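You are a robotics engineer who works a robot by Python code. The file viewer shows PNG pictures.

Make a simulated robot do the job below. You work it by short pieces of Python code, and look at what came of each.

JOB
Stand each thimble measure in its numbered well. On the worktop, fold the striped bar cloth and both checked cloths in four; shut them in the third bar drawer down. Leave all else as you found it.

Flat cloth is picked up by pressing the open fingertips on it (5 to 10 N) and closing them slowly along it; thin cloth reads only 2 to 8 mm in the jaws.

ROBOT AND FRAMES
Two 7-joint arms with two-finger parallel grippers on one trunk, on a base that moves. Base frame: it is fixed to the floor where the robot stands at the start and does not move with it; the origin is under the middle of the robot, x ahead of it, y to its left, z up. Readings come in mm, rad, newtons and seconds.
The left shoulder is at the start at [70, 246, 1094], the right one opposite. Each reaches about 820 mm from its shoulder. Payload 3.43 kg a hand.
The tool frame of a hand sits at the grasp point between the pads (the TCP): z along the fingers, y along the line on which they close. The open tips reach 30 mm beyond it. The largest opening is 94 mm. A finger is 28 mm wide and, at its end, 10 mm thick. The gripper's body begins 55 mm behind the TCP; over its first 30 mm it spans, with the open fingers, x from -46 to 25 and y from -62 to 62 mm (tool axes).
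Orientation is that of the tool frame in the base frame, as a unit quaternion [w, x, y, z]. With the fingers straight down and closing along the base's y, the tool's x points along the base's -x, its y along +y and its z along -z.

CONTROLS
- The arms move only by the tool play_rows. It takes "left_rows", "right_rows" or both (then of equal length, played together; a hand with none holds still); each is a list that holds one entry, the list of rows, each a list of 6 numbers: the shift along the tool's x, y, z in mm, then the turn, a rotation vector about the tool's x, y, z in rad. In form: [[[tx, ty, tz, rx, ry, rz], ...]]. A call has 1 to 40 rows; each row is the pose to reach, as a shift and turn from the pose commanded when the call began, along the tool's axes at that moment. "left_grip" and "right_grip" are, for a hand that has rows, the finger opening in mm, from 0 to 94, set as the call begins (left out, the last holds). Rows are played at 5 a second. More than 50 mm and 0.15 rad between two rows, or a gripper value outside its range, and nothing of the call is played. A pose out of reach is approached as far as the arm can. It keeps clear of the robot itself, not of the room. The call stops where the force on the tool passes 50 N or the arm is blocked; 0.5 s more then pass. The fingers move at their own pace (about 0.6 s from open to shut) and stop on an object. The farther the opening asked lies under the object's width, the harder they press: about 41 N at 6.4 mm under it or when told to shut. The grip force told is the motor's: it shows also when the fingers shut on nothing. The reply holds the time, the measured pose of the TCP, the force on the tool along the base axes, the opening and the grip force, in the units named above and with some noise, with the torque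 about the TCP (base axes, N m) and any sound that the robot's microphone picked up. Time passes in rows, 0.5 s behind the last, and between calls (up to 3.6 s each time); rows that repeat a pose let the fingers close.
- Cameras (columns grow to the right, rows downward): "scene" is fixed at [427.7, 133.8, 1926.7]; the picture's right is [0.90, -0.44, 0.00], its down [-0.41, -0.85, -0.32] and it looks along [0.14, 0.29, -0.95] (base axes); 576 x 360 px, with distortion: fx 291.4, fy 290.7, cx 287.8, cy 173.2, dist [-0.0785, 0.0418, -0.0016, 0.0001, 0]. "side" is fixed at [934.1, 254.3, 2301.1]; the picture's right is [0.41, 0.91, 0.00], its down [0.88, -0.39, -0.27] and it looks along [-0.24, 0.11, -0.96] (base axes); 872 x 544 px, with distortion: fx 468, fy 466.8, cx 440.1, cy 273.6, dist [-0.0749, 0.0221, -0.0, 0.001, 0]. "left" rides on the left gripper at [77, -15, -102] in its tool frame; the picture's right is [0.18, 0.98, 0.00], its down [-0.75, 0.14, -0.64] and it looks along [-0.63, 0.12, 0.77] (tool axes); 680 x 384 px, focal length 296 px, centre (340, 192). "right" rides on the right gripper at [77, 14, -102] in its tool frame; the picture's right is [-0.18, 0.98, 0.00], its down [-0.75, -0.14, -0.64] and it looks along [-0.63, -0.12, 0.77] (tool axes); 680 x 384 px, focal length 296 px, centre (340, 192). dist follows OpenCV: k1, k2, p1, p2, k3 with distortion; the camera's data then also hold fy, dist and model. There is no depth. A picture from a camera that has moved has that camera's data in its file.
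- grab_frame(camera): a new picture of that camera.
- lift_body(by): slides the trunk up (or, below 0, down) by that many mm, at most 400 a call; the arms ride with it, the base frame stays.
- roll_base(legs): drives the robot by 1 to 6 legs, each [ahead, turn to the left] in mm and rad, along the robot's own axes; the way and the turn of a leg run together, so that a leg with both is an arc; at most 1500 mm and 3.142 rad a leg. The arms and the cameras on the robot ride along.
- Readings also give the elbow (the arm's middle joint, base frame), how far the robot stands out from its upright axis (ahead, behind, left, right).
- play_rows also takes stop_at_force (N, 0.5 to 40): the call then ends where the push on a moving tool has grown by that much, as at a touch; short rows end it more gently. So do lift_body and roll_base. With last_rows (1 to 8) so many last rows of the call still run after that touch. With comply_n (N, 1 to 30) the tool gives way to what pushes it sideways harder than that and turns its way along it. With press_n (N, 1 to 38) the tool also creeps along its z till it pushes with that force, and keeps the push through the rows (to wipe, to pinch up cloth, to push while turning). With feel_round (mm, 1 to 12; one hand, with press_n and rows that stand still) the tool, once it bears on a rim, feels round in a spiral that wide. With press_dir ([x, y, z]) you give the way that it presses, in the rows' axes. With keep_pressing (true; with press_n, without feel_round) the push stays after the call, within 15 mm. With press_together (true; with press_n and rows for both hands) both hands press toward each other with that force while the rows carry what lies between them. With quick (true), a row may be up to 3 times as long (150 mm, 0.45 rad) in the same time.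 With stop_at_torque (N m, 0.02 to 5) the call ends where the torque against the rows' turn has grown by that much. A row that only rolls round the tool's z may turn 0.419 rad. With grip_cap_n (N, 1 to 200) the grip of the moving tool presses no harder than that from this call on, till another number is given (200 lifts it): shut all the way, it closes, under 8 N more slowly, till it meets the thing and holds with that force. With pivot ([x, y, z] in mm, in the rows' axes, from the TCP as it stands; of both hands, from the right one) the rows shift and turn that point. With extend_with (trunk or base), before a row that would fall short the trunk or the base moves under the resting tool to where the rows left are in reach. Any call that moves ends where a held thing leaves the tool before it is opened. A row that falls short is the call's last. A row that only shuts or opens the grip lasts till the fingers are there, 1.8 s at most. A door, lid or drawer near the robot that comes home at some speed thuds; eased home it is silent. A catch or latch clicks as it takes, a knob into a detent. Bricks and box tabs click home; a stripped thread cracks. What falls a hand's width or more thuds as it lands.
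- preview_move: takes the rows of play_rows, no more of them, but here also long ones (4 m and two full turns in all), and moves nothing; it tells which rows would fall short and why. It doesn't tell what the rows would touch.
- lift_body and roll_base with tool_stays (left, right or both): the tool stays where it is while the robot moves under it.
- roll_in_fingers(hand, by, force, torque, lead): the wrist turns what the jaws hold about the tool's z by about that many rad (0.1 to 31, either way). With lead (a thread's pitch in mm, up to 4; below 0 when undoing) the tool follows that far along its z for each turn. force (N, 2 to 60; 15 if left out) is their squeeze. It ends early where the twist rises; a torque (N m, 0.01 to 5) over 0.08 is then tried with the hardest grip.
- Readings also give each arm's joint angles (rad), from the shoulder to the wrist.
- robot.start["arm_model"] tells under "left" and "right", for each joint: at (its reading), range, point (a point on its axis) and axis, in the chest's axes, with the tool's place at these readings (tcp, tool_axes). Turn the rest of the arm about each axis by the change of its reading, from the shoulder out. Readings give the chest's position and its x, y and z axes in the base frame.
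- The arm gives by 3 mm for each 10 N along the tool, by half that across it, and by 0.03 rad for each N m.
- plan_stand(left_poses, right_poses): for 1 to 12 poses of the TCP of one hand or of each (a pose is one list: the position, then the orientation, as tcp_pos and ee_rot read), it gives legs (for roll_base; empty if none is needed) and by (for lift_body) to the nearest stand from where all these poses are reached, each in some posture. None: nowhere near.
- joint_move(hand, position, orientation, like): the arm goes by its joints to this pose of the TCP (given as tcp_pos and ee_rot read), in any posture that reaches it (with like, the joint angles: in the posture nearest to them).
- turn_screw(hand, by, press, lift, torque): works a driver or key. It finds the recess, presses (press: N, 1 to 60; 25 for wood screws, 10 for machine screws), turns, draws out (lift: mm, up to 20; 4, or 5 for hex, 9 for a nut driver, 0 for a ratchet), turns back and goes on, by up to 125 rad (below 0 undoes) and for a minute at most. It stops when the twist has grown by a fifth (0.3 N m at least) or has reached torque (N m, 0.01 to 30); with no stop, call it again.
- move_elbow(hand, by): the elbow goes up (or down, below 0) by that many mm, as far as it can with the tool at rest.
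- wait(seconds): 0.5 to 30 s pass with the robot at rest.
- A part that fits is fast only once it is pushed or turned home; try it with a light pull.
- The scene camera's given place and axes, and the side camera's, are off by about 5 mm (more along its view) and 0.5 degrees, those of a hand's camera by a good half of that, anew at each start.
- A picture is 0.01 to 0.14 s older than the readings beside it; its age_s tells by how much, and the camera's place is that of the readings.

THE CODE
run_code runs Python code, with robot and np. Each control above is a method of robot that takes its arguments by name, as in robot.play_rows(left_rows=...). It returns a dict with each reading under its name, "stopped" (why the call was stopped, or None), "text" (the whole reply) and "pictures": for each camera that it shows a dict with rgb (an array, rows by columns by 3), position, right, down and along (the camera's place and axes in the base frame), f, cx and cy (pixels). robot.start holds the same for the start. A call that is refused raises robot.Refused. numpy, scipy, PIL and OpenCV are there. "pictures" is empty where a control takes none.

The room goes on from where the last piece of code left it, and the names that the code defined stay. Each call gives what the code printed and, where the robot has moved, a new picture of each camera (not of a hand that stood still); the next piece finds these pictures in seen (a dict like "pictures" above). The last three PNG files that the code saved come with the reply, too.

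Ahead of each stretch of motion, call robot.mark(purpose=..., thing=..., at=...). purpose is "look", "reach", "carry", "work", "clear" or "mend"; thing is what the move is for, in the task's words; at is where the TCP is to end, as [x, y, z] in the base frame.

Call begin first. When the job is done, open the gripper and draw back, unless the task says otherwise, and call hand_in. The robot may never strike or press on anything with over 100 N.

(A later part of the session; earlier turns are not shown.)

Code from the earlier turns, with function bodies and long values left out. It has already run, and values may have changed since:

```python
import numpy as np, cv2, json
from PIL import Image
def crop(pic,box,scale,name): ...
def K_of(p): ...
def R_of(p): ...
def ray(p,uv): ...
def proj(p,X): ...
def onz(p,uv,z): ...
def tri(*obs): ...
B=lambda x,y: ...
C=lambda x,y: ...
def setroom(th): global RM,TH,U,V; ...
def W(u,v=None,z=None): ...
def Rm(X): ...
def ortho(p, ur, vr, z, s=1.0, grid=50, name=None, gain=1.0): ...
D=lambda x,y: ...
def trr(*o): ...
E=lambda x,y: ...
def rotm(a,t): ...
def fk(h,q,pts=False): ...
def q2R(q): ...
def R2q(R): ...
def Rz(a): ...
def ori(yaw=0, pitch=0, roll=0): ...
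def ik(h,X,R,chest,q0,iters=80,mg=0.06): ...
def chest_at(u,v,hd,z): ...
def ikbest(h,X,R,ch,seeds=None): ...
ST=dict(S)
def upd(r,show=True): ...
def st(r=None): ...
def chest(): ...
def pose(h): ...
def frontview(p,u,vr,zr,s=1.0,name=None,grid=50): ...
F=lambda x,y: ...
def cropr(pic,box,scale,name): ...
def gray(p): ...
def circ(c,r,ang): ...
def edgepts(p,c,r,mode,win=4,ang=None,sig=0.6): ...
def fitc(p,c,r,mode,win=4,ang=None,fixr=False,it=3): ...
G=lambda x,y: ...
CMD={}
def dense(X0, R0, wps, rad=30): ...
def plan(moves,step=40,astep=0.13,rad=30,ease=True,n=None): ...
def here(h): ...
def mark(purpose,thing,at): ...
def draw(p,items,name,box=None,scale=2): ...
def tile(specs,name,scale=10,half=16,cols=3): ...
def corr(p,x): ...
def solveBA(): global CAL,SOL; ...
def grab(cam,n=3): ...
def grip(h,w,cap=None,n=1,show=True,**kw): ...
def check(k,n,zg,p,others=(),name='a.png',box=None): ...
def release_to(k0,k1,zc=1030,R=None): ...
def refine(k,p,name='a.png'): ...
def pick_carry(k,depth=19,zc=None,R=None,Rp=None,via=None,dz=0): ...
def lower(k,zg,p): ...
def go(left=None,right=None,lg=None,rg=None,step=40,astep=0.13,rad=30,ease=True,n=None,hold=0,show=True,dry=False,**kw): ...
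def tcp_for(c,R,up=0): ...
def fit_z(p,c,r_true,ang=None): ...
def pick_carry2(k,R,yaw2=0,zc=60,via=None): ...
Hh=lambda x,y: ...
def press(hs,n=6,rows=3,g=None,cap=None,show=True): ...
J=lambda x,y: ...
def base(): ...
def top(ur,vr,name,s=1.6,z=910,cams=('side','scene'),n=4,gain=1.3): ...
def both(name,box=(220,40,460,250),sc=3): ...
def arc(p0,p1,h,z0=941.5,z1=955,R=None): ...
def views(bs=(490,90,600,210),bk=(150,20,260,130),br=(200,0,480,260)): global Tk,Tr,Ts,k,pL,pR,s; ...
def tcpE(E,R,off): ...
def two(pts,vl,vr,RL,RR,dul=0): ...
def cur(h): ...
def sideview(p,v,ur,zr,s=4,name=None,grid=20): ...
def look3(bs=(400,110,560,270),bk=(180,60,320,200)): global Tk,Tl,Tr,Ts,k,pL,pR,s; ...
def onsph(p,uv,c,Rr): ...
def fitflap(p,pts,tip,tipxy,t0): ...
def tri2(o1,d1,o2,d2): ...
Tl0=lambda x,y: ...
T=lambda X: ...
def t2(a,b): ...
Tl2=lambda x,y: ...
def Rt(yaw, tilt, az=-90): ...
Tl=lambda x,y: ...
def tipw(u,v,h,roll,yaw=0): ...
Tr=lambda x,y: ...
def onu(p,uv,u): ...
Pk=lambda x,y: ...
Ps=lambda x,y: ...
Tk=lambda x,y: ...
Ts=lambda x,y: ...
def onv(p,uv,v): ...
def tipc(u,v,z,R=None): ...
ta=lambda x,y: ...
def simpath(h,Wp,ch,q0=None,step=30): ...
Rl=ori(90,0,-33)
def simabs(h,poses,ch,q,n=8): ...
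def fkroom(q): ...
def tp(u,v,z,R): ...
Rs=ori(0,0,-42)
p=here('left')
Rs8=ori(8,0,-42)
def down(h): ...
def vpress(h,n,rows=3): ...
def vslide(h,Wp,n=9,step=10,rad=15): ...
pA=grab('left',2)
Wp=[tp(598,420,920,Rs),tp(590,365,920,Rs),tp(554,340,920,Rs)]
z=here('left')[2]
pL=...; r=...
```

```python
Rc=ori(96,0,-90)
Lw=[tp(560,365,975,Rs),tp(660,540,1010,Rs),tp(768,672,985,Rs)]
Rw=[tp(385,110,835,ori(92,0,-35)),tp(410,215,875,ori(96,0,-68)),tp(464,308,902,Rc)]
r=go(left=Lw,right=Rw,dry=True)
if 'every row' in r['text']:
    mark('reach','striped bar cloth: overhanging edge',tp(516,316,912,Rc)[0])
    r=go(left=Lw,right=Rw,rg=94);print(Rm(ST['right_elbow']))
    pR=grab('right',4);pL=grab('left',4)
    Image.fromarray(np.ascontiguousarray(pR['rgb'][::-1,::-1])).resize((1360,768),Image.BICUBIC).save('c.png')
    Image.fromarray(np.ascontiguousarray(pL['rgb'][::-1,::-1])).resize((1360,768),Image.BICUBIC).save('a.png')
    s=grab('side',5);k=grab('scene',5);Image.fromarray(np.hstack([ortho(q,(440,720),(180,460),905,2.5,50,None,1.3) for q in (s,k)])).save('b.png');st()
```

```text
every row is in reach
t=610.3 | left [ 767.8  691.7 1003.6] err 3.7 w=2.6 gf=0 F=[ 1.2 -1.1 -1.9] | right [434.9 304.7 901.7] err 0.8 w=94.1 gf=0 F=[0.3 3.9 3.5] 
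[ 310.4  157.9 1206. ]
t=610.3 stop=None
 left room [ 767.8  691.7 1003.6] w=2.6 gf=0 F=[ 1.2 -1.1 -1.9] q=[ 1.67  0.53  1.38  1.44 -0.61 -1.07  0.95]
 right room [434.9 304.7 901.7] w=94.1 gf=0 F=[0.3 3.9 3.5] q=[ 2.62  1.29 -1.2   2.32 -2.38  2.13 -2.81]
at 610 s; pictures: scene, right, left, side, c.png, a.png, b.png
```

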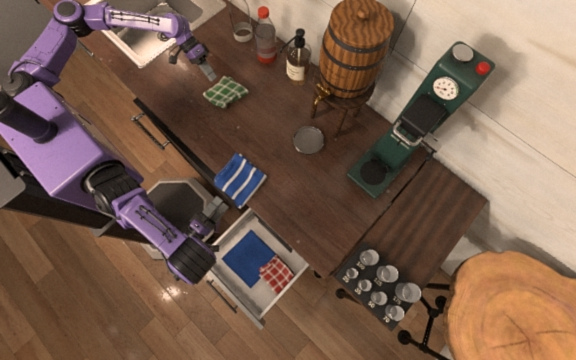

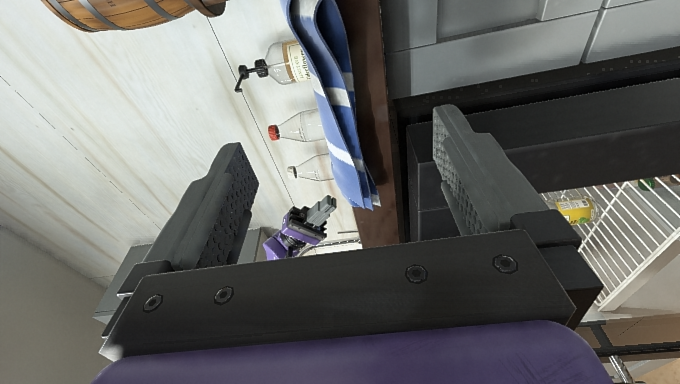

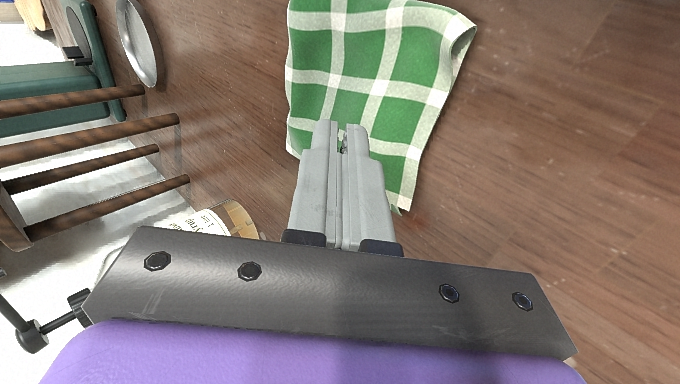

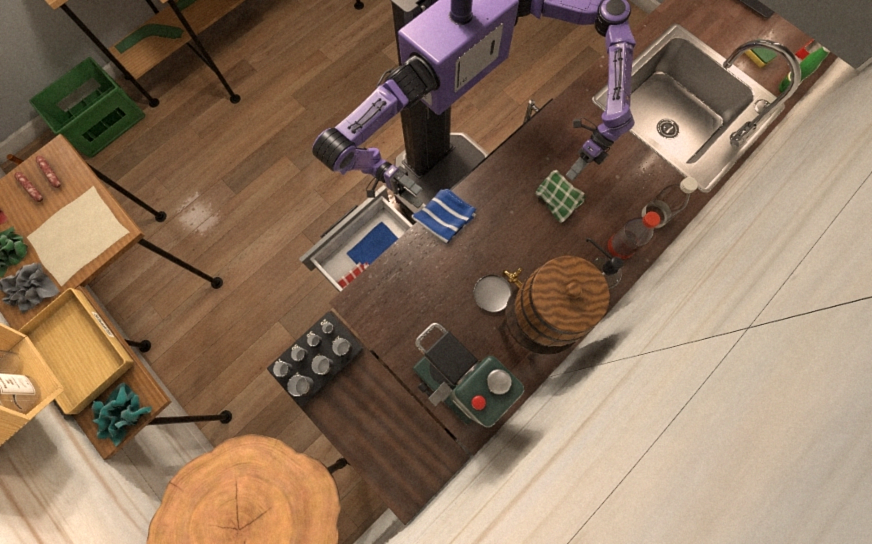

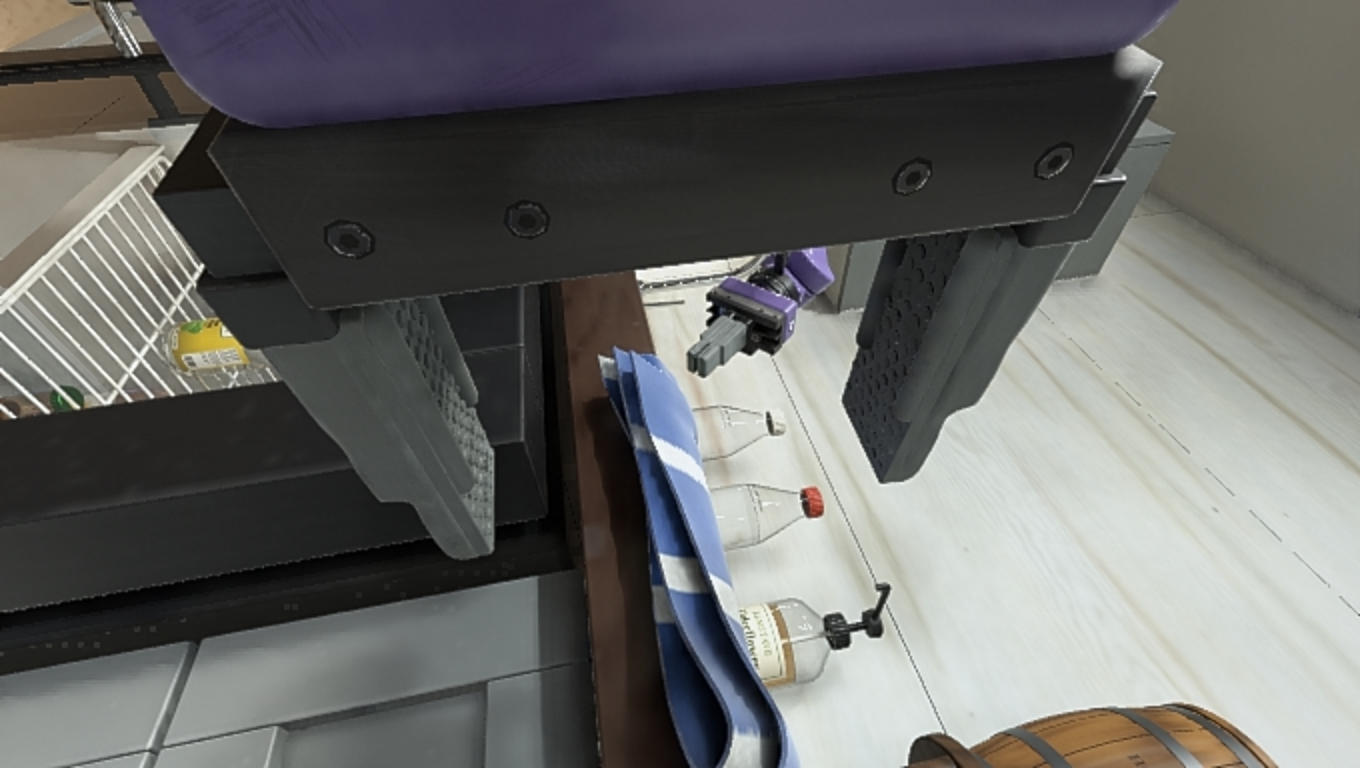

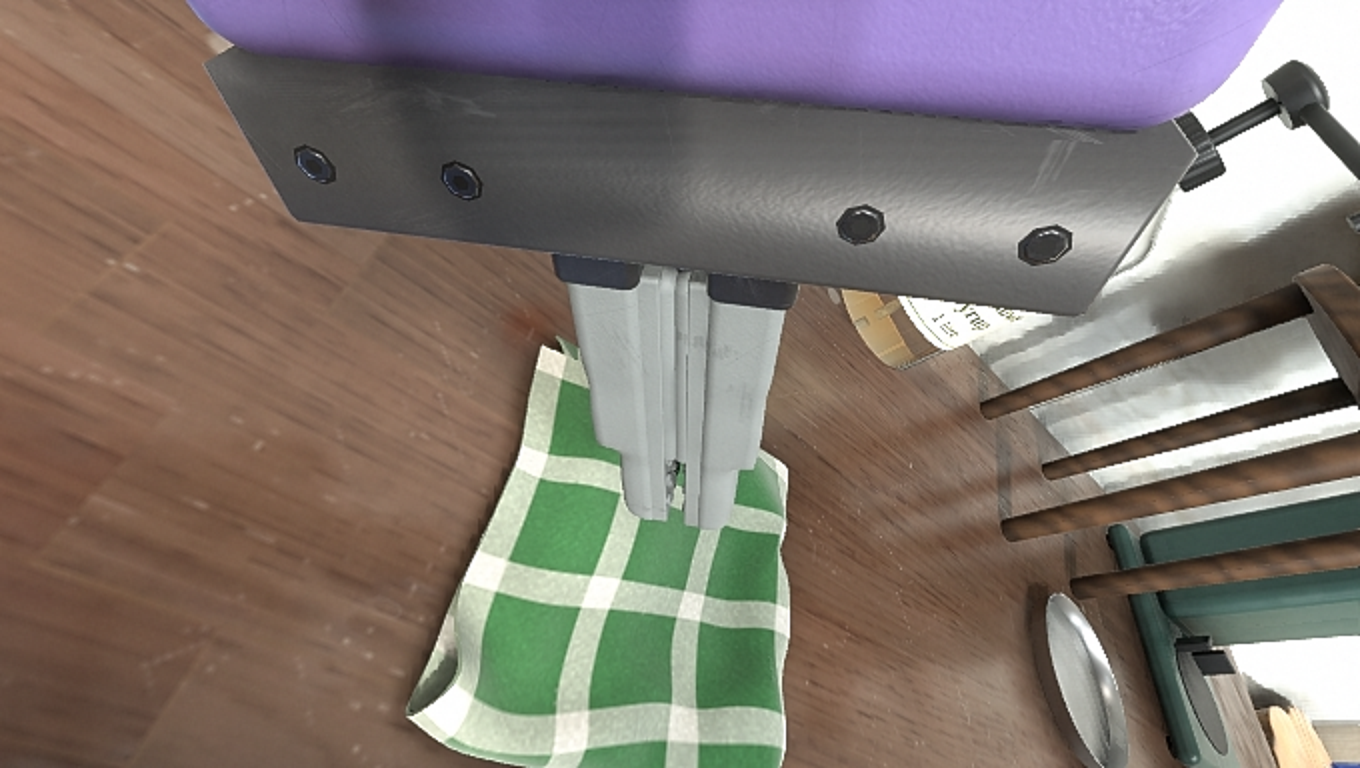

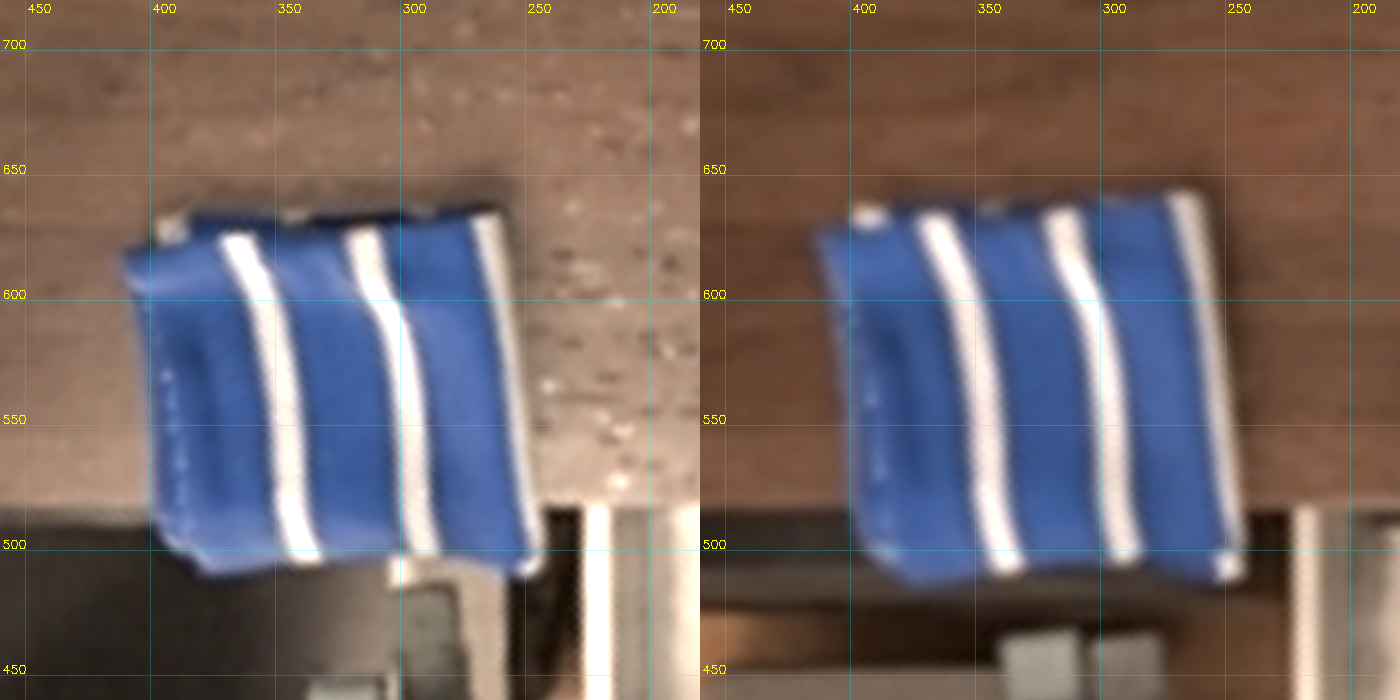

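```python
print([onu(pR,Tr(*q),495) for q in ((650,540),(640,470),(690,530))])
r=go(right=[tp(485,315,904,Rc),tp(517,319,905,Rc)],rg=64,step=14)
pA=grab('right',2)
r=go(right=[tp(517,319,911,Rc)],rg=0,n=2,ease=False,hold=4,grip_cap_n=30)
pR=grab('right',3)
Image.fromarray(np.hstack([np.rot90(q['rgb'][0:260,230:510],-1) for q in (pA,pR)])).resize((1560,840),Image.BICUBIC).save('c.png')
s=grab('side',5);k=grab('scene',5);Image.fromarray(np.hstack([ortho(q,(440,720),(180,460),910,2.5,50,None,1.3) for q in (s,k)])).save('b.png')
```

```text
[array([495. , 308.8, 891.6]), array([495. , 334.3, 892.3]), array([495. , 309.7, 903.5])]
t=612.0 | right [486.3 315.2 904.5] err 1.2 w=63.0 gf=0 F=[-3.3  3.7  3.4] 
t=614.0 | right [486.2 315.  910.6] err 1.4 w=8.6 gf=19 F=[-3.6  4.8  3.1]
at 614 s; pictures: scene, right, side, c.png, b.png
```

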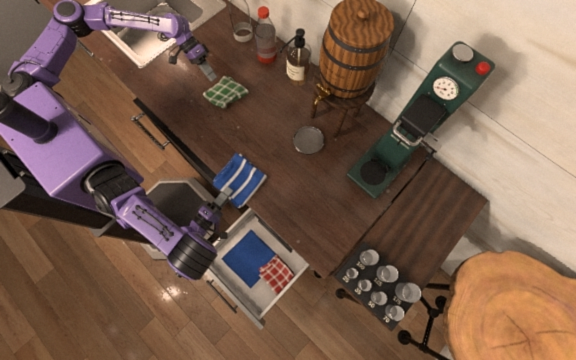

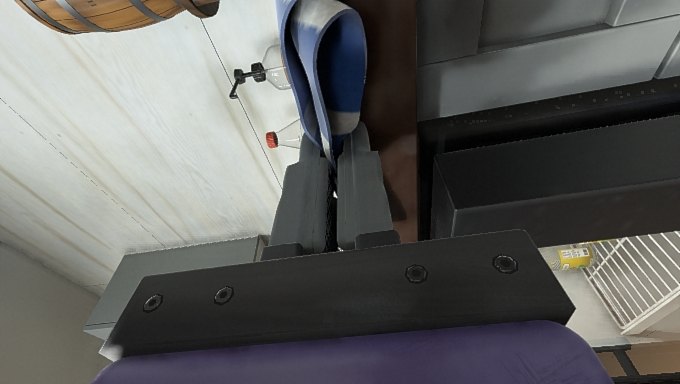

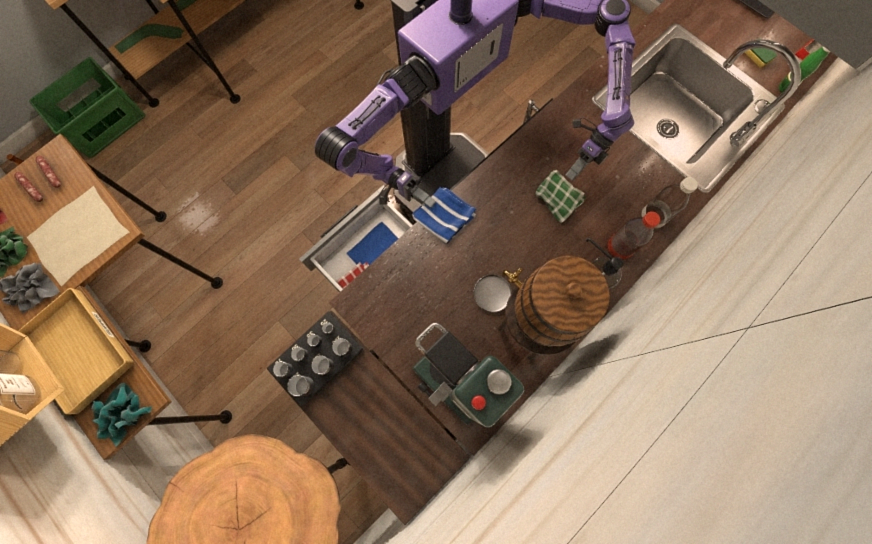

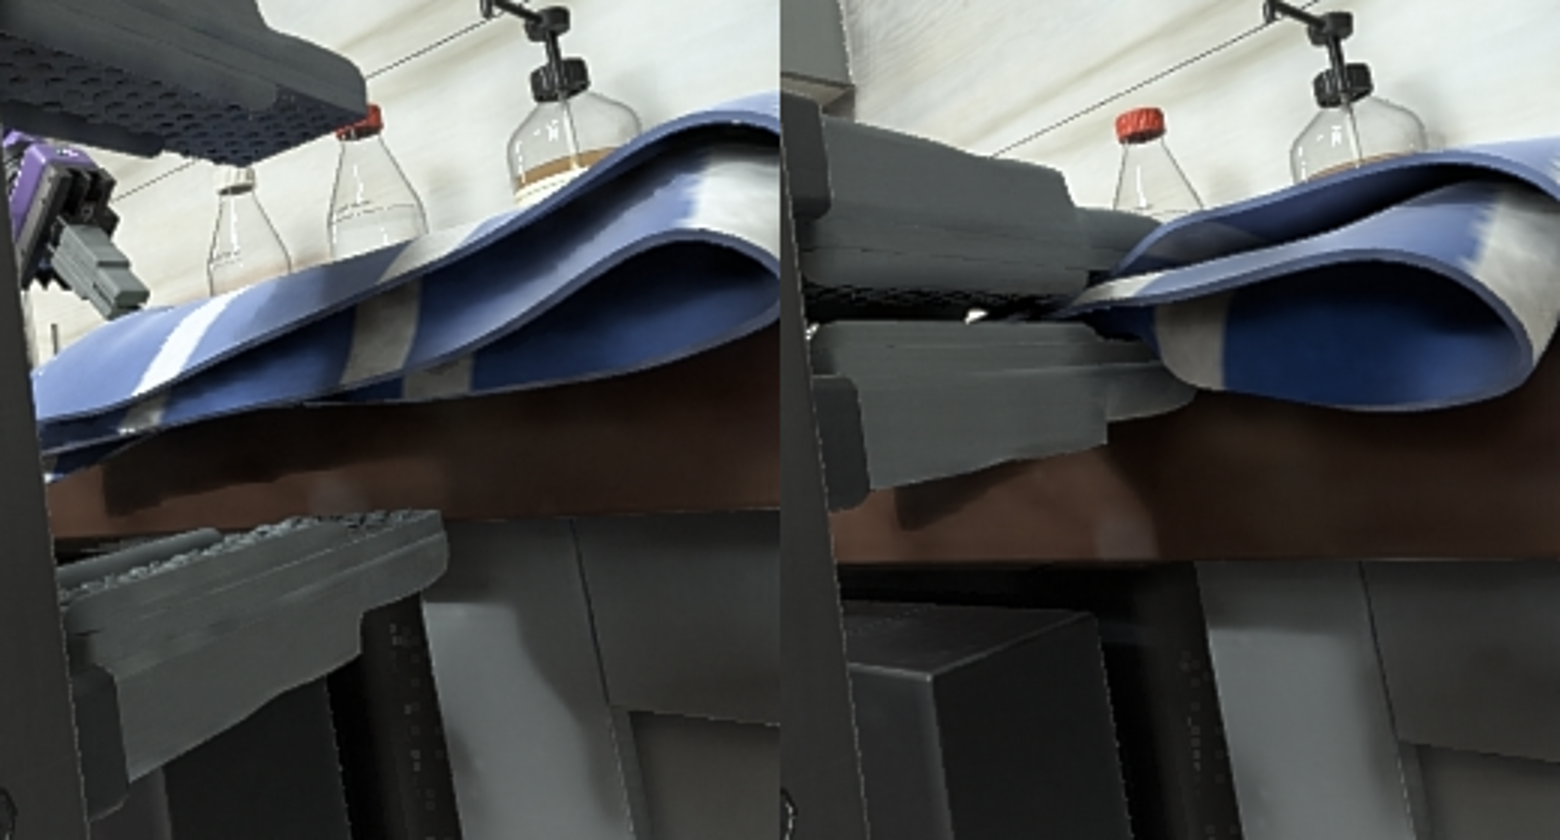

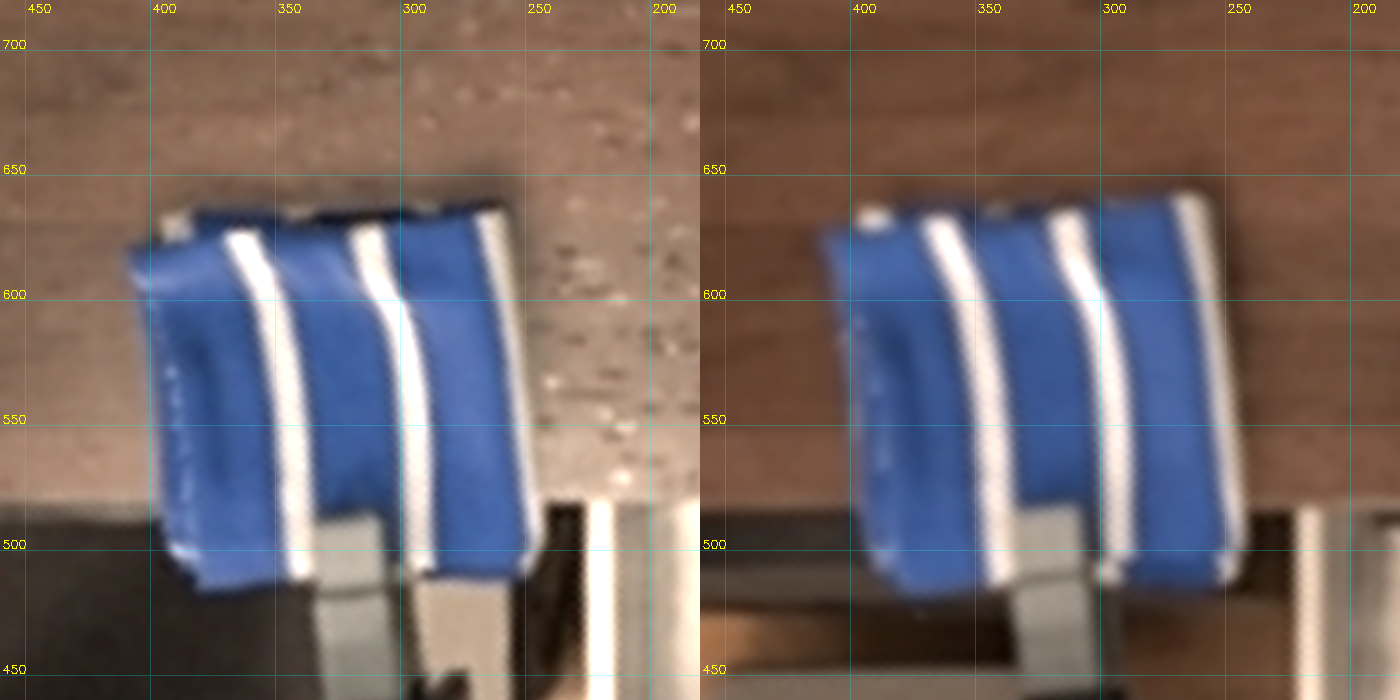

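```python
ch=chest_at(202,689,0,1164);q0=np.array(ST['right_joint angles'])
tail=[tp(440,195,760,ori(91,0,-42)),tp(505,195,630,Rl),tp(440,195,560,Rl),tp(360,195,495,Rl)]
print('lift');simabs('right',[tp(517,319,911,Rc),tp(514,295,935,ori(100,0,-90)),tp(515,240,985,ori(102,0,-84)),tp(505,190,1040,ori(98,0,-68)),tp(430,185,1000,ori(95,0,-60))]+tail,ch,q0)
print('draw');simabs('right',[tp(517,319,911,Rc),tp(500,305,930,ori(98,0,-89)),tp(455,265,950,ori(99,0,-84)),tp(400,215,945,ori(98,0,-72))]+tail,ch,q0);
```

```text
lift
[484. 290. 935.] emax 0 elbow [ 337.4  175.1 1258.2] [ 2.65  1.08 -1.1   2.36 -2.23  2.02 -2.6 ]
[486. 234. 988.] emax 0 elbow [ 376.1  230.  1333.3] [ 2.64  0.72 -1.21  2.36 -2.24  2.12 -2.33]
[ 477.  186. 1051.] emax 0 elbow [ 439.9  334.5 1375.6] [ 2.49  0.28 -1.39  2.4  -2.19  2.17 -1.94]
[ 404.  183. 1015.] emax 0 elbow [ 425.6  293.  1360.8] [ 2.48  0.44 -1.54  2.41 -2.3   2.1  -2.05]
[420. 195. 782.] emax 0 elbow [ 455.7  223.  1215.5] [ 1.95  0.79 -0.78  2.16 -1.51  1.53 -2.01]
[489. 195. 655.] emax 0 elbow [ 474.7  235.8 1135.6] [ 1.57  0.77 -0.28  1.77 -1.14  1.07 -1.78]
[424. 195. 585.] emax 0 elbow [ 442.4  233.6 1054.9] [ 1.15  0.8  -0.05  1.54 -1.16  1.19 -1.84]
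[344. 195. 520.] emax 0 elbow [389.6 256.3 973.9] [ 0.69  0.71  0.13  1.23 -1.14  1.32 -1.8 ]
draw
[470. 301. 931.] emax 0 elbow [ 332.2  170.9 1249.3] [ 2.65  1.11 -1.13  2.4  -2.24  2.04 -2.68]
[426. 260. 953.] emax 0 elbow [ 347.1  190.4 1288.4] [ 2.64  0.95 -1.34  2.39 -2.42  2.2  -2.61]
[372. 211. 954.] emax 0 elbow [ 367.1  203.2 1299.4] [ 2.54  0.86 -1.5   2.31 -2.48  2.26 -2.5 ]
[420. 195. 782.] emax 0 elbow [ 448.6  218.2 1219.9] [ 1.99  0.81 -0.79  2.16 -1.51  1.5  -2.02]
[489. 195. 655.] emax 0 elbow [ 465.4  226.7 1139. ] [ 1.59  0.81 -0.26  1.77 -1.14  1.02 -1.81]
[424. 195. 585.] emax 0 elbow [ 435.7  226.6 1058.2] [ 1.15  0.84 -0.01  1.54 -1.18  1.16 -1.85]
[344. 195. 520.] emax 0 elbow [386.4 252.  976.4] [ 0.68  0.74  0.17  1.23 -1.16  1.3  -1.81]
at 614 s; pictures: none, as the robot has not moved
```

```python
Wp=[tp(512,296,936,ori(100,0,-90)),tp(515,242,988,ori(102,0,-84)),tp(510,195,1048,ori(98,0,-66))]
r=go(right=Wp,dry=True,step=16)
if 'every row' in r['text']:
    mark('carry','striped bar cloth: into the third drawer',(345,185,520))
    r=go(right=Wp,step=16)
    look3(bs=(360,170,470,280),bk=(200,150,310,250));st()
```

```text
every row is in reach
t=617.3 | right [ 484.   190.8 1060.1] err 1.2 w=7.0 gf=32 F=[0.9 3.7 2.2] 
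t=617.3 stop=None
 left room [ 767.9  691.7 1003.4] w=2.6 gf=0 F=[ 0.9 -0.5 -0.9] q=[ 1.68  0.53  1.38  1.44 -0.62 -1.07  0.95]
 right room [ 484.   190.8 1060.1] w=7.0 gf=32 F=[0.9 3.7 2.2] q=[ 2.46  0.2  -1.4   2.41 -2.19  2.17 -1.88]
at 618 s; pictures: scene, right, side, a.png, b.png, c.png
```

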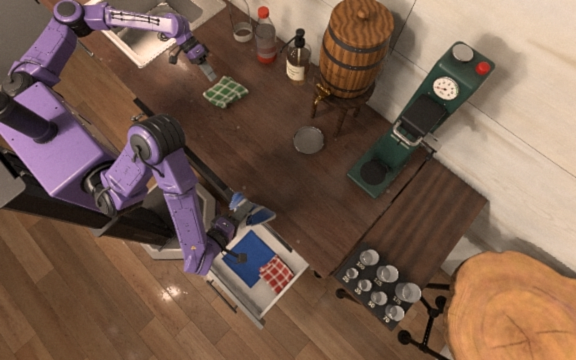

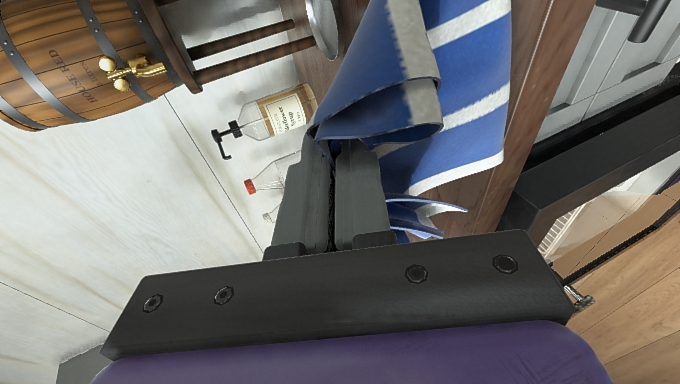

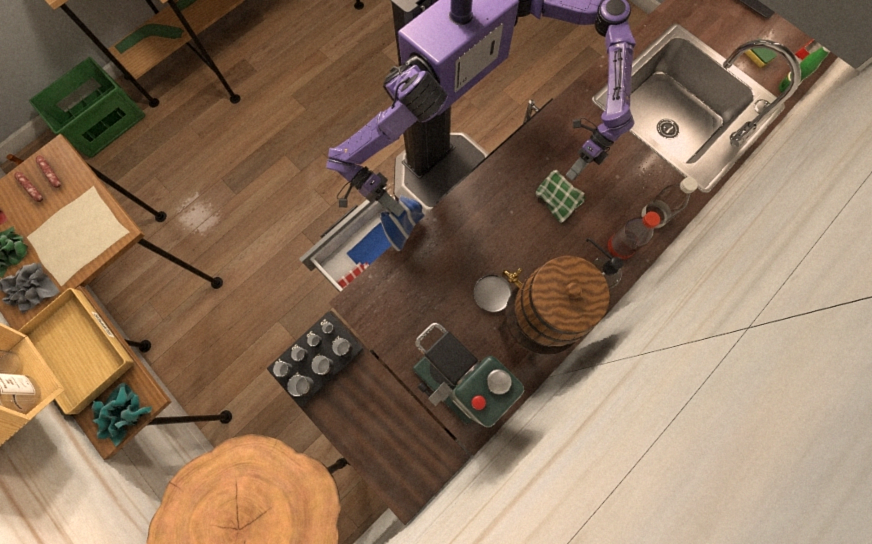

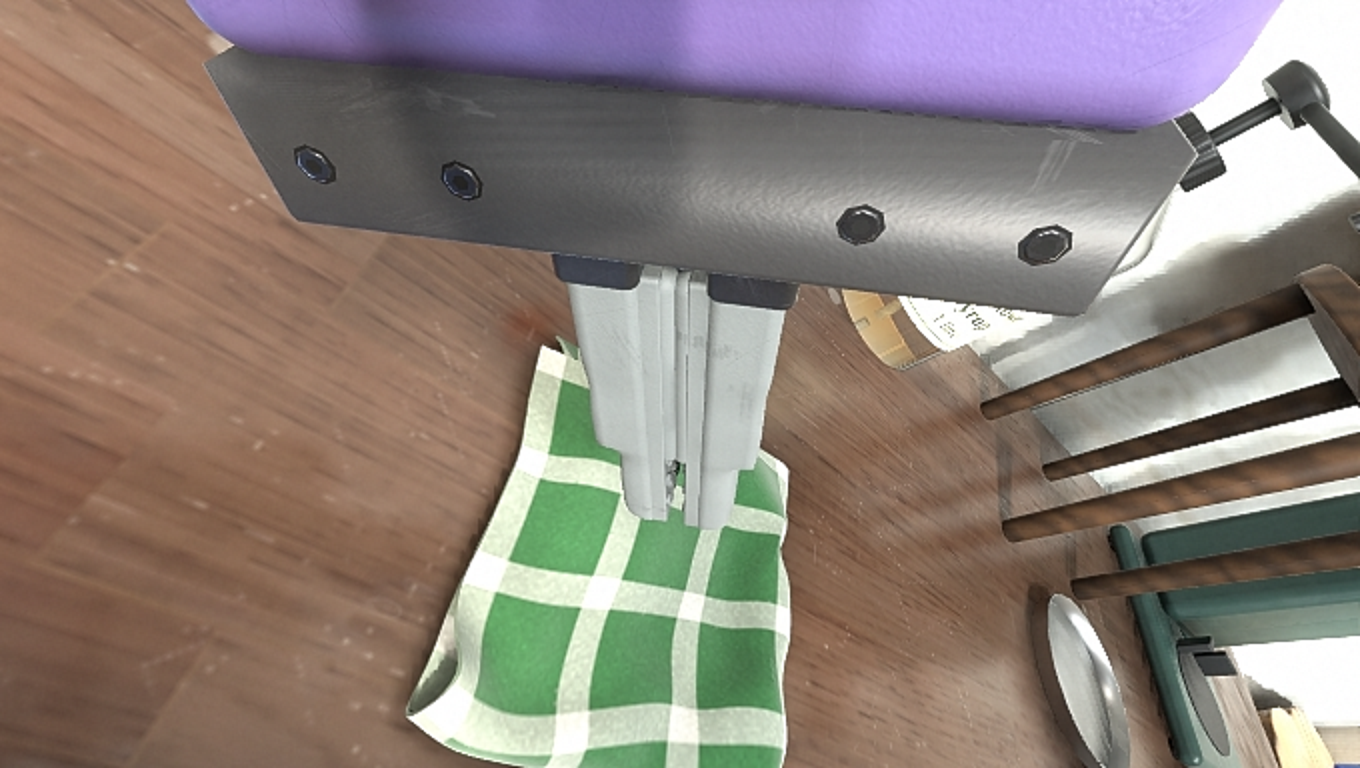

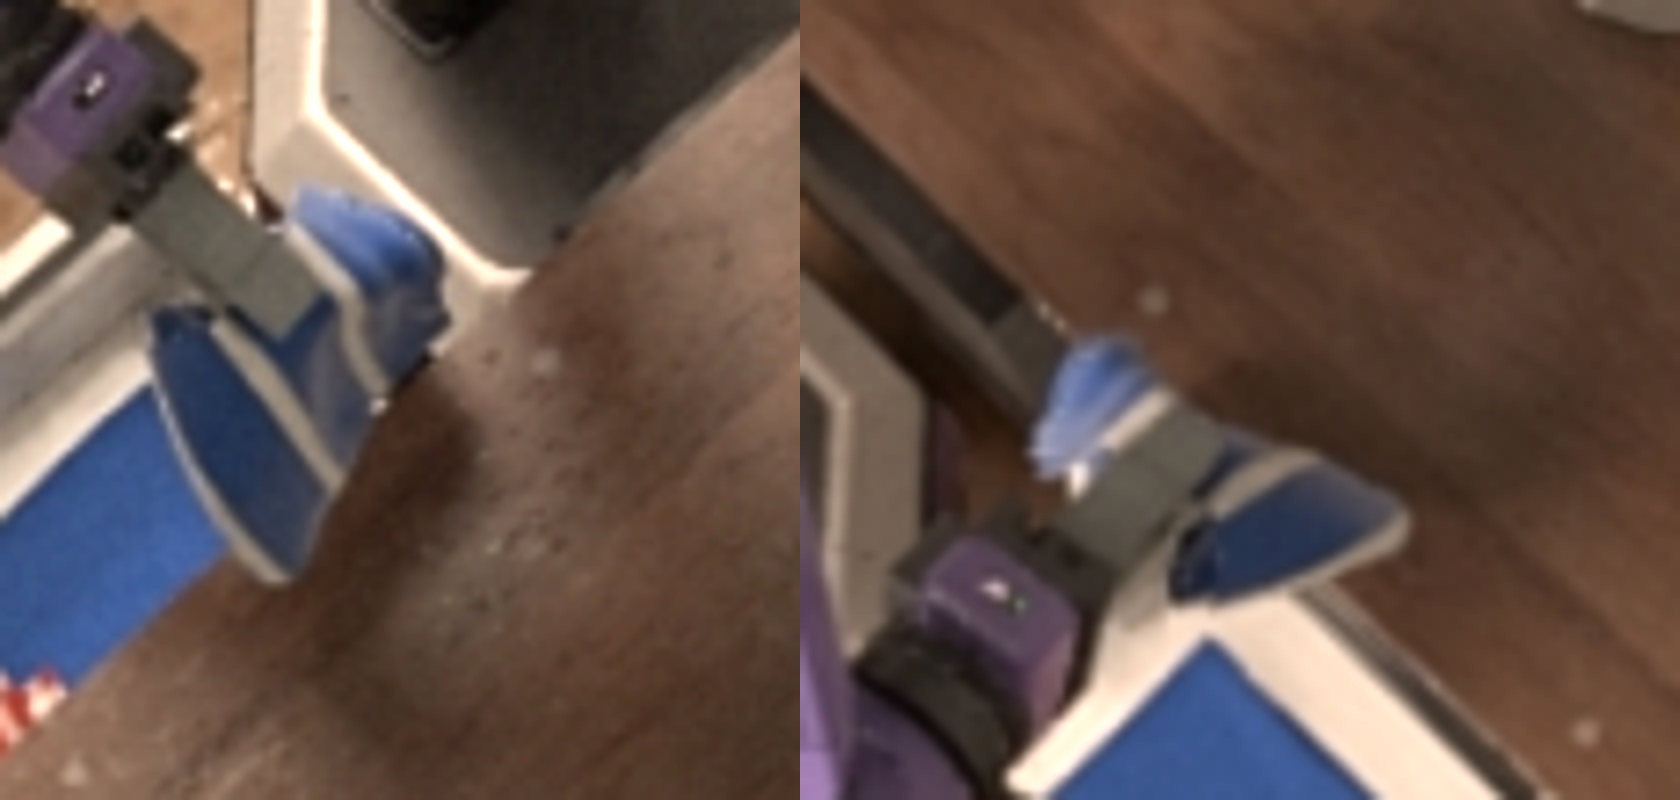

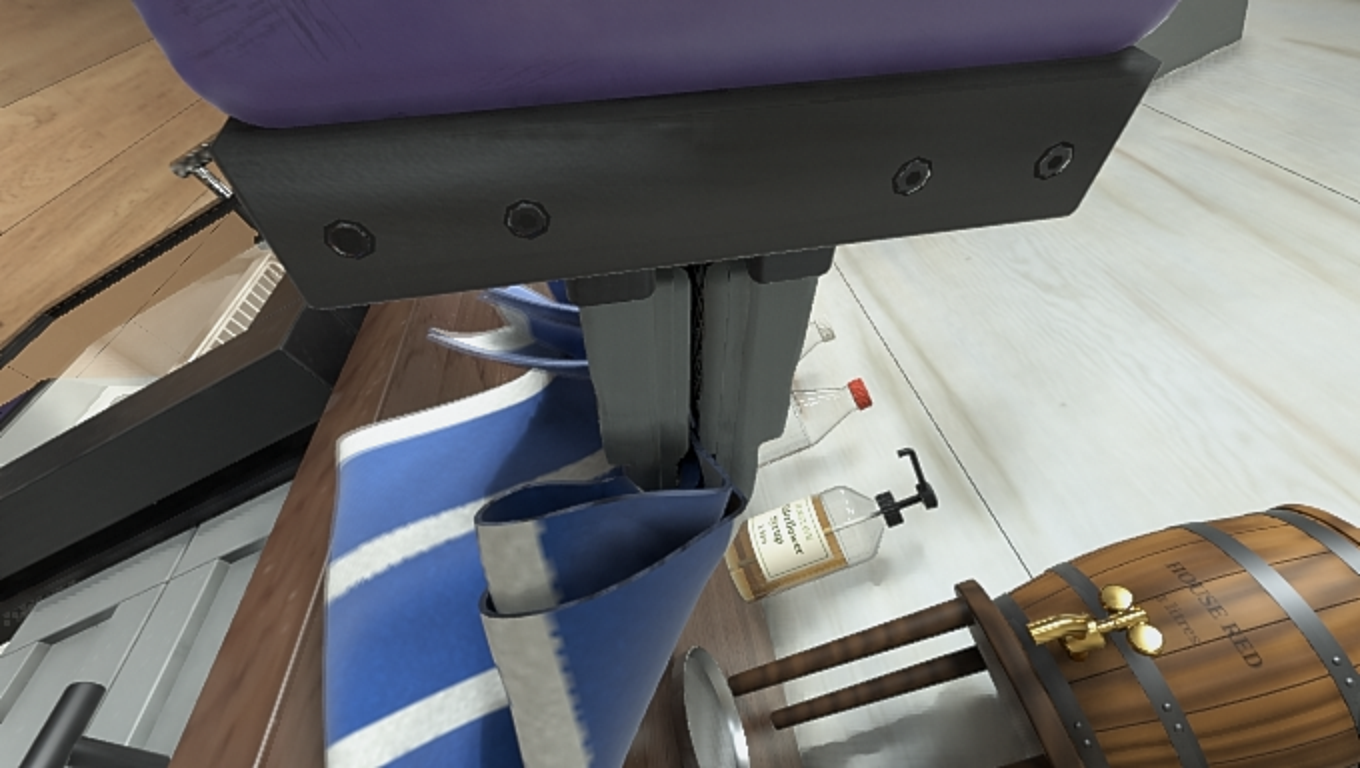

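```python
Wp=[tp(420,185,1040,ori(96,0,-60)),tp(400,188,850,ori(92,0,-45)),tp(410,188,690,ori(90,0,-36)),tp(450,188,632,Rl),tp(490,188,622,Rl)]
r=go(right=Wp,dry=True,step=26)
if 'every row' in r['text']:
    r=go(right=Wp,step=26);print('elbow',Rm(ST['right_elbow']))
    pR=grab('right',4);k=grab('scene',6);s=grab('side',4)
    Image.fromarray(np.ascontiguousarray(pR['rgb'][::-1,::-1])).resize((1360,768),Image.BICUBIC).save('c.png');crop(k,(215,200,305,290),10,'a.png')
```

```text
every row is in reach
t=623.5 | right [473.2 188.  645.9] err 1.3 w=6.1 gf=28 F=[-0.9  1.8  1.5] 
elbow [ 420.9  193.3 1137. ]
at 624 s; pictures: scene, right, side, c.png, a.png
```

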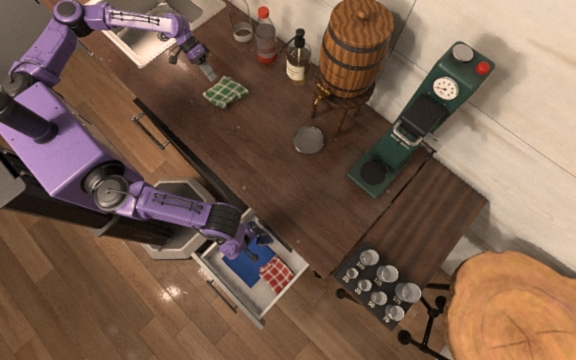

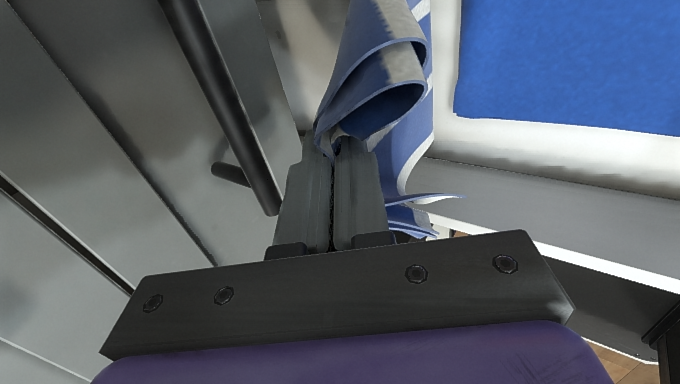

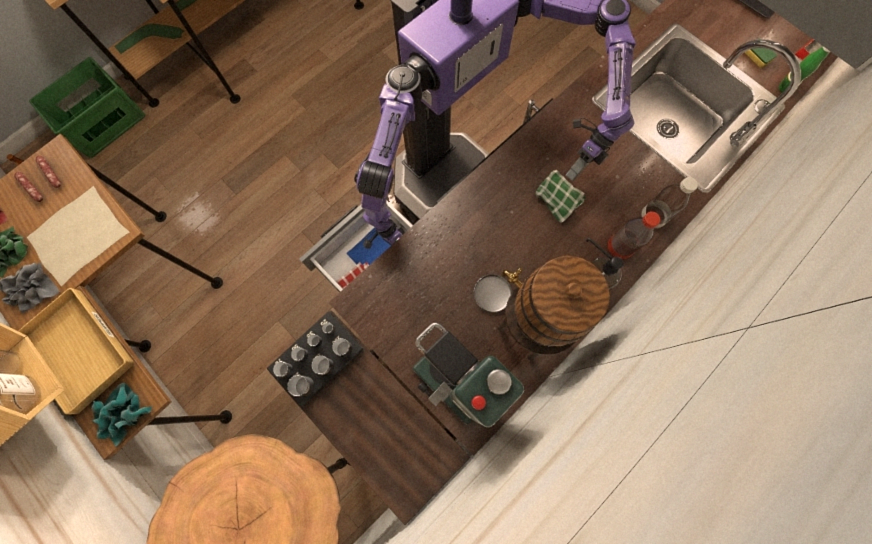

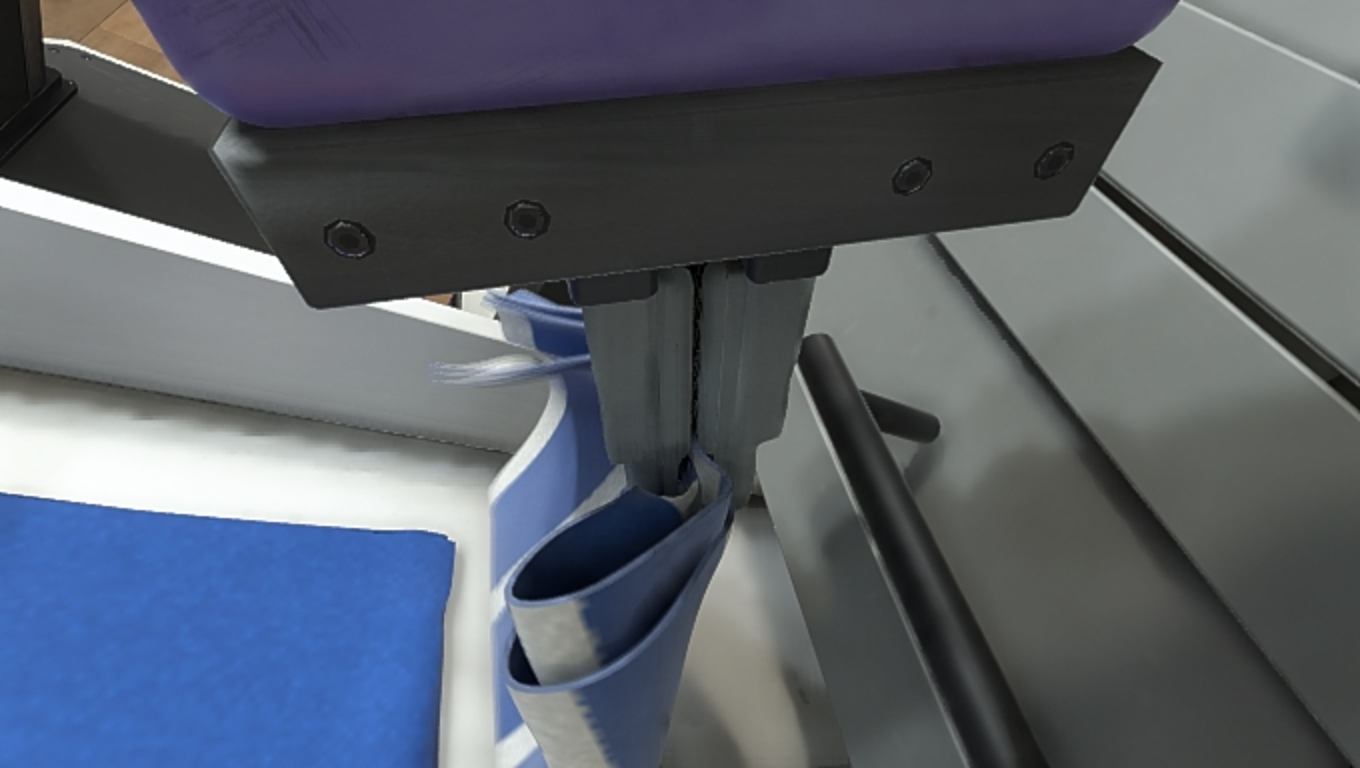

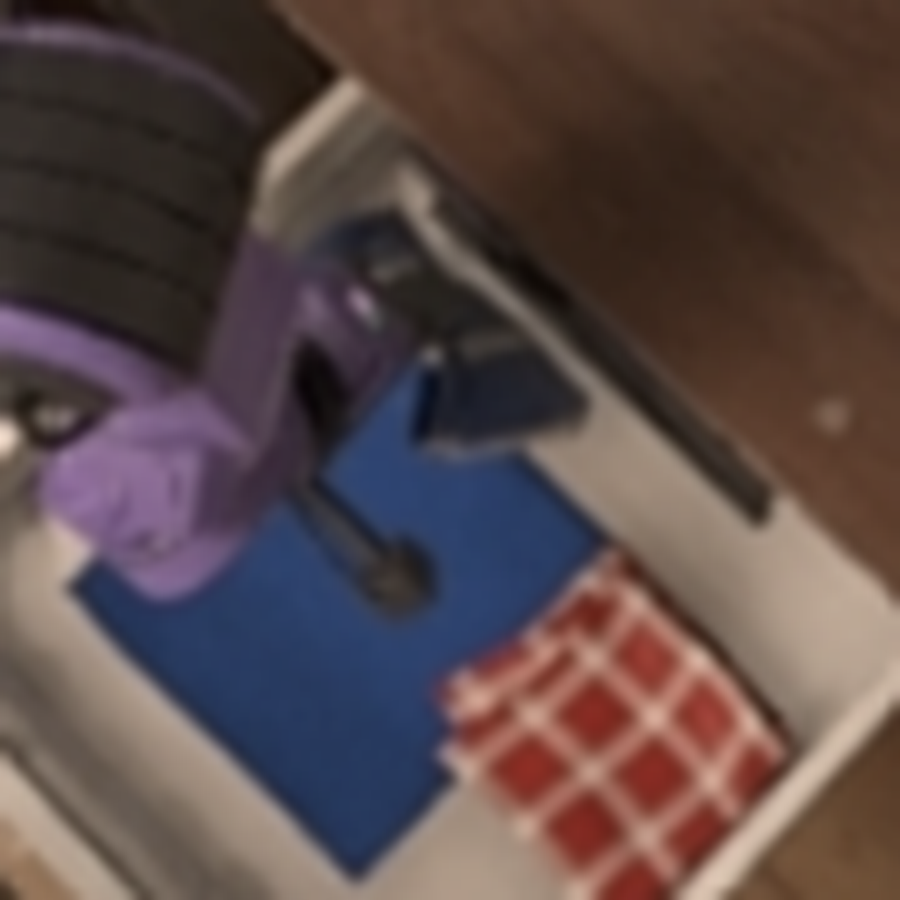

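```python
Wp=[tp(491,188,606,Rl),tp(482,188,594,Rl),tp(460,188,582,Rl),tp(420,188,548,Rl),tp(385,188,514,ori(90,0,-35))]
Rl2=ori(90,0,-36)
We=[tp(366,188,496,Rl2)]
r=go(right=Wp+We,step=12,rad=10,dry=True)
if 'every row' in r['text']:
    r=go(right=Wp,step=12,rad=10)
    r=go(right=We,step=6,stop_at_force=5)
    print('elbow',Rm(ST['right_elbow']))
    pR=grab('right',4);k=grab('scene',6)
    Image.fromarray(np.ascontiguousarray(pR['rgb'][::-1,::-1])).resize((1360,768),Image.BICUBIC).save('c.png');crop(k,(205,205,305,305),9,'a.png')
```

```text
every row is in reach
t=628.4 | right [367.3 188.3 538.6] err 0.5 w=6.1 gf=28 F=[0.4 1.8 1.6] 
t=630.1 | right [348.1 187.9 520.3] err 0.3 w=6.1 gf=28 F=[-0.2  1.6  1.8] 
elbow [370.2 240.1 977. ]
at 631 s; pictures: scene, right, side, c.png, a.png
```

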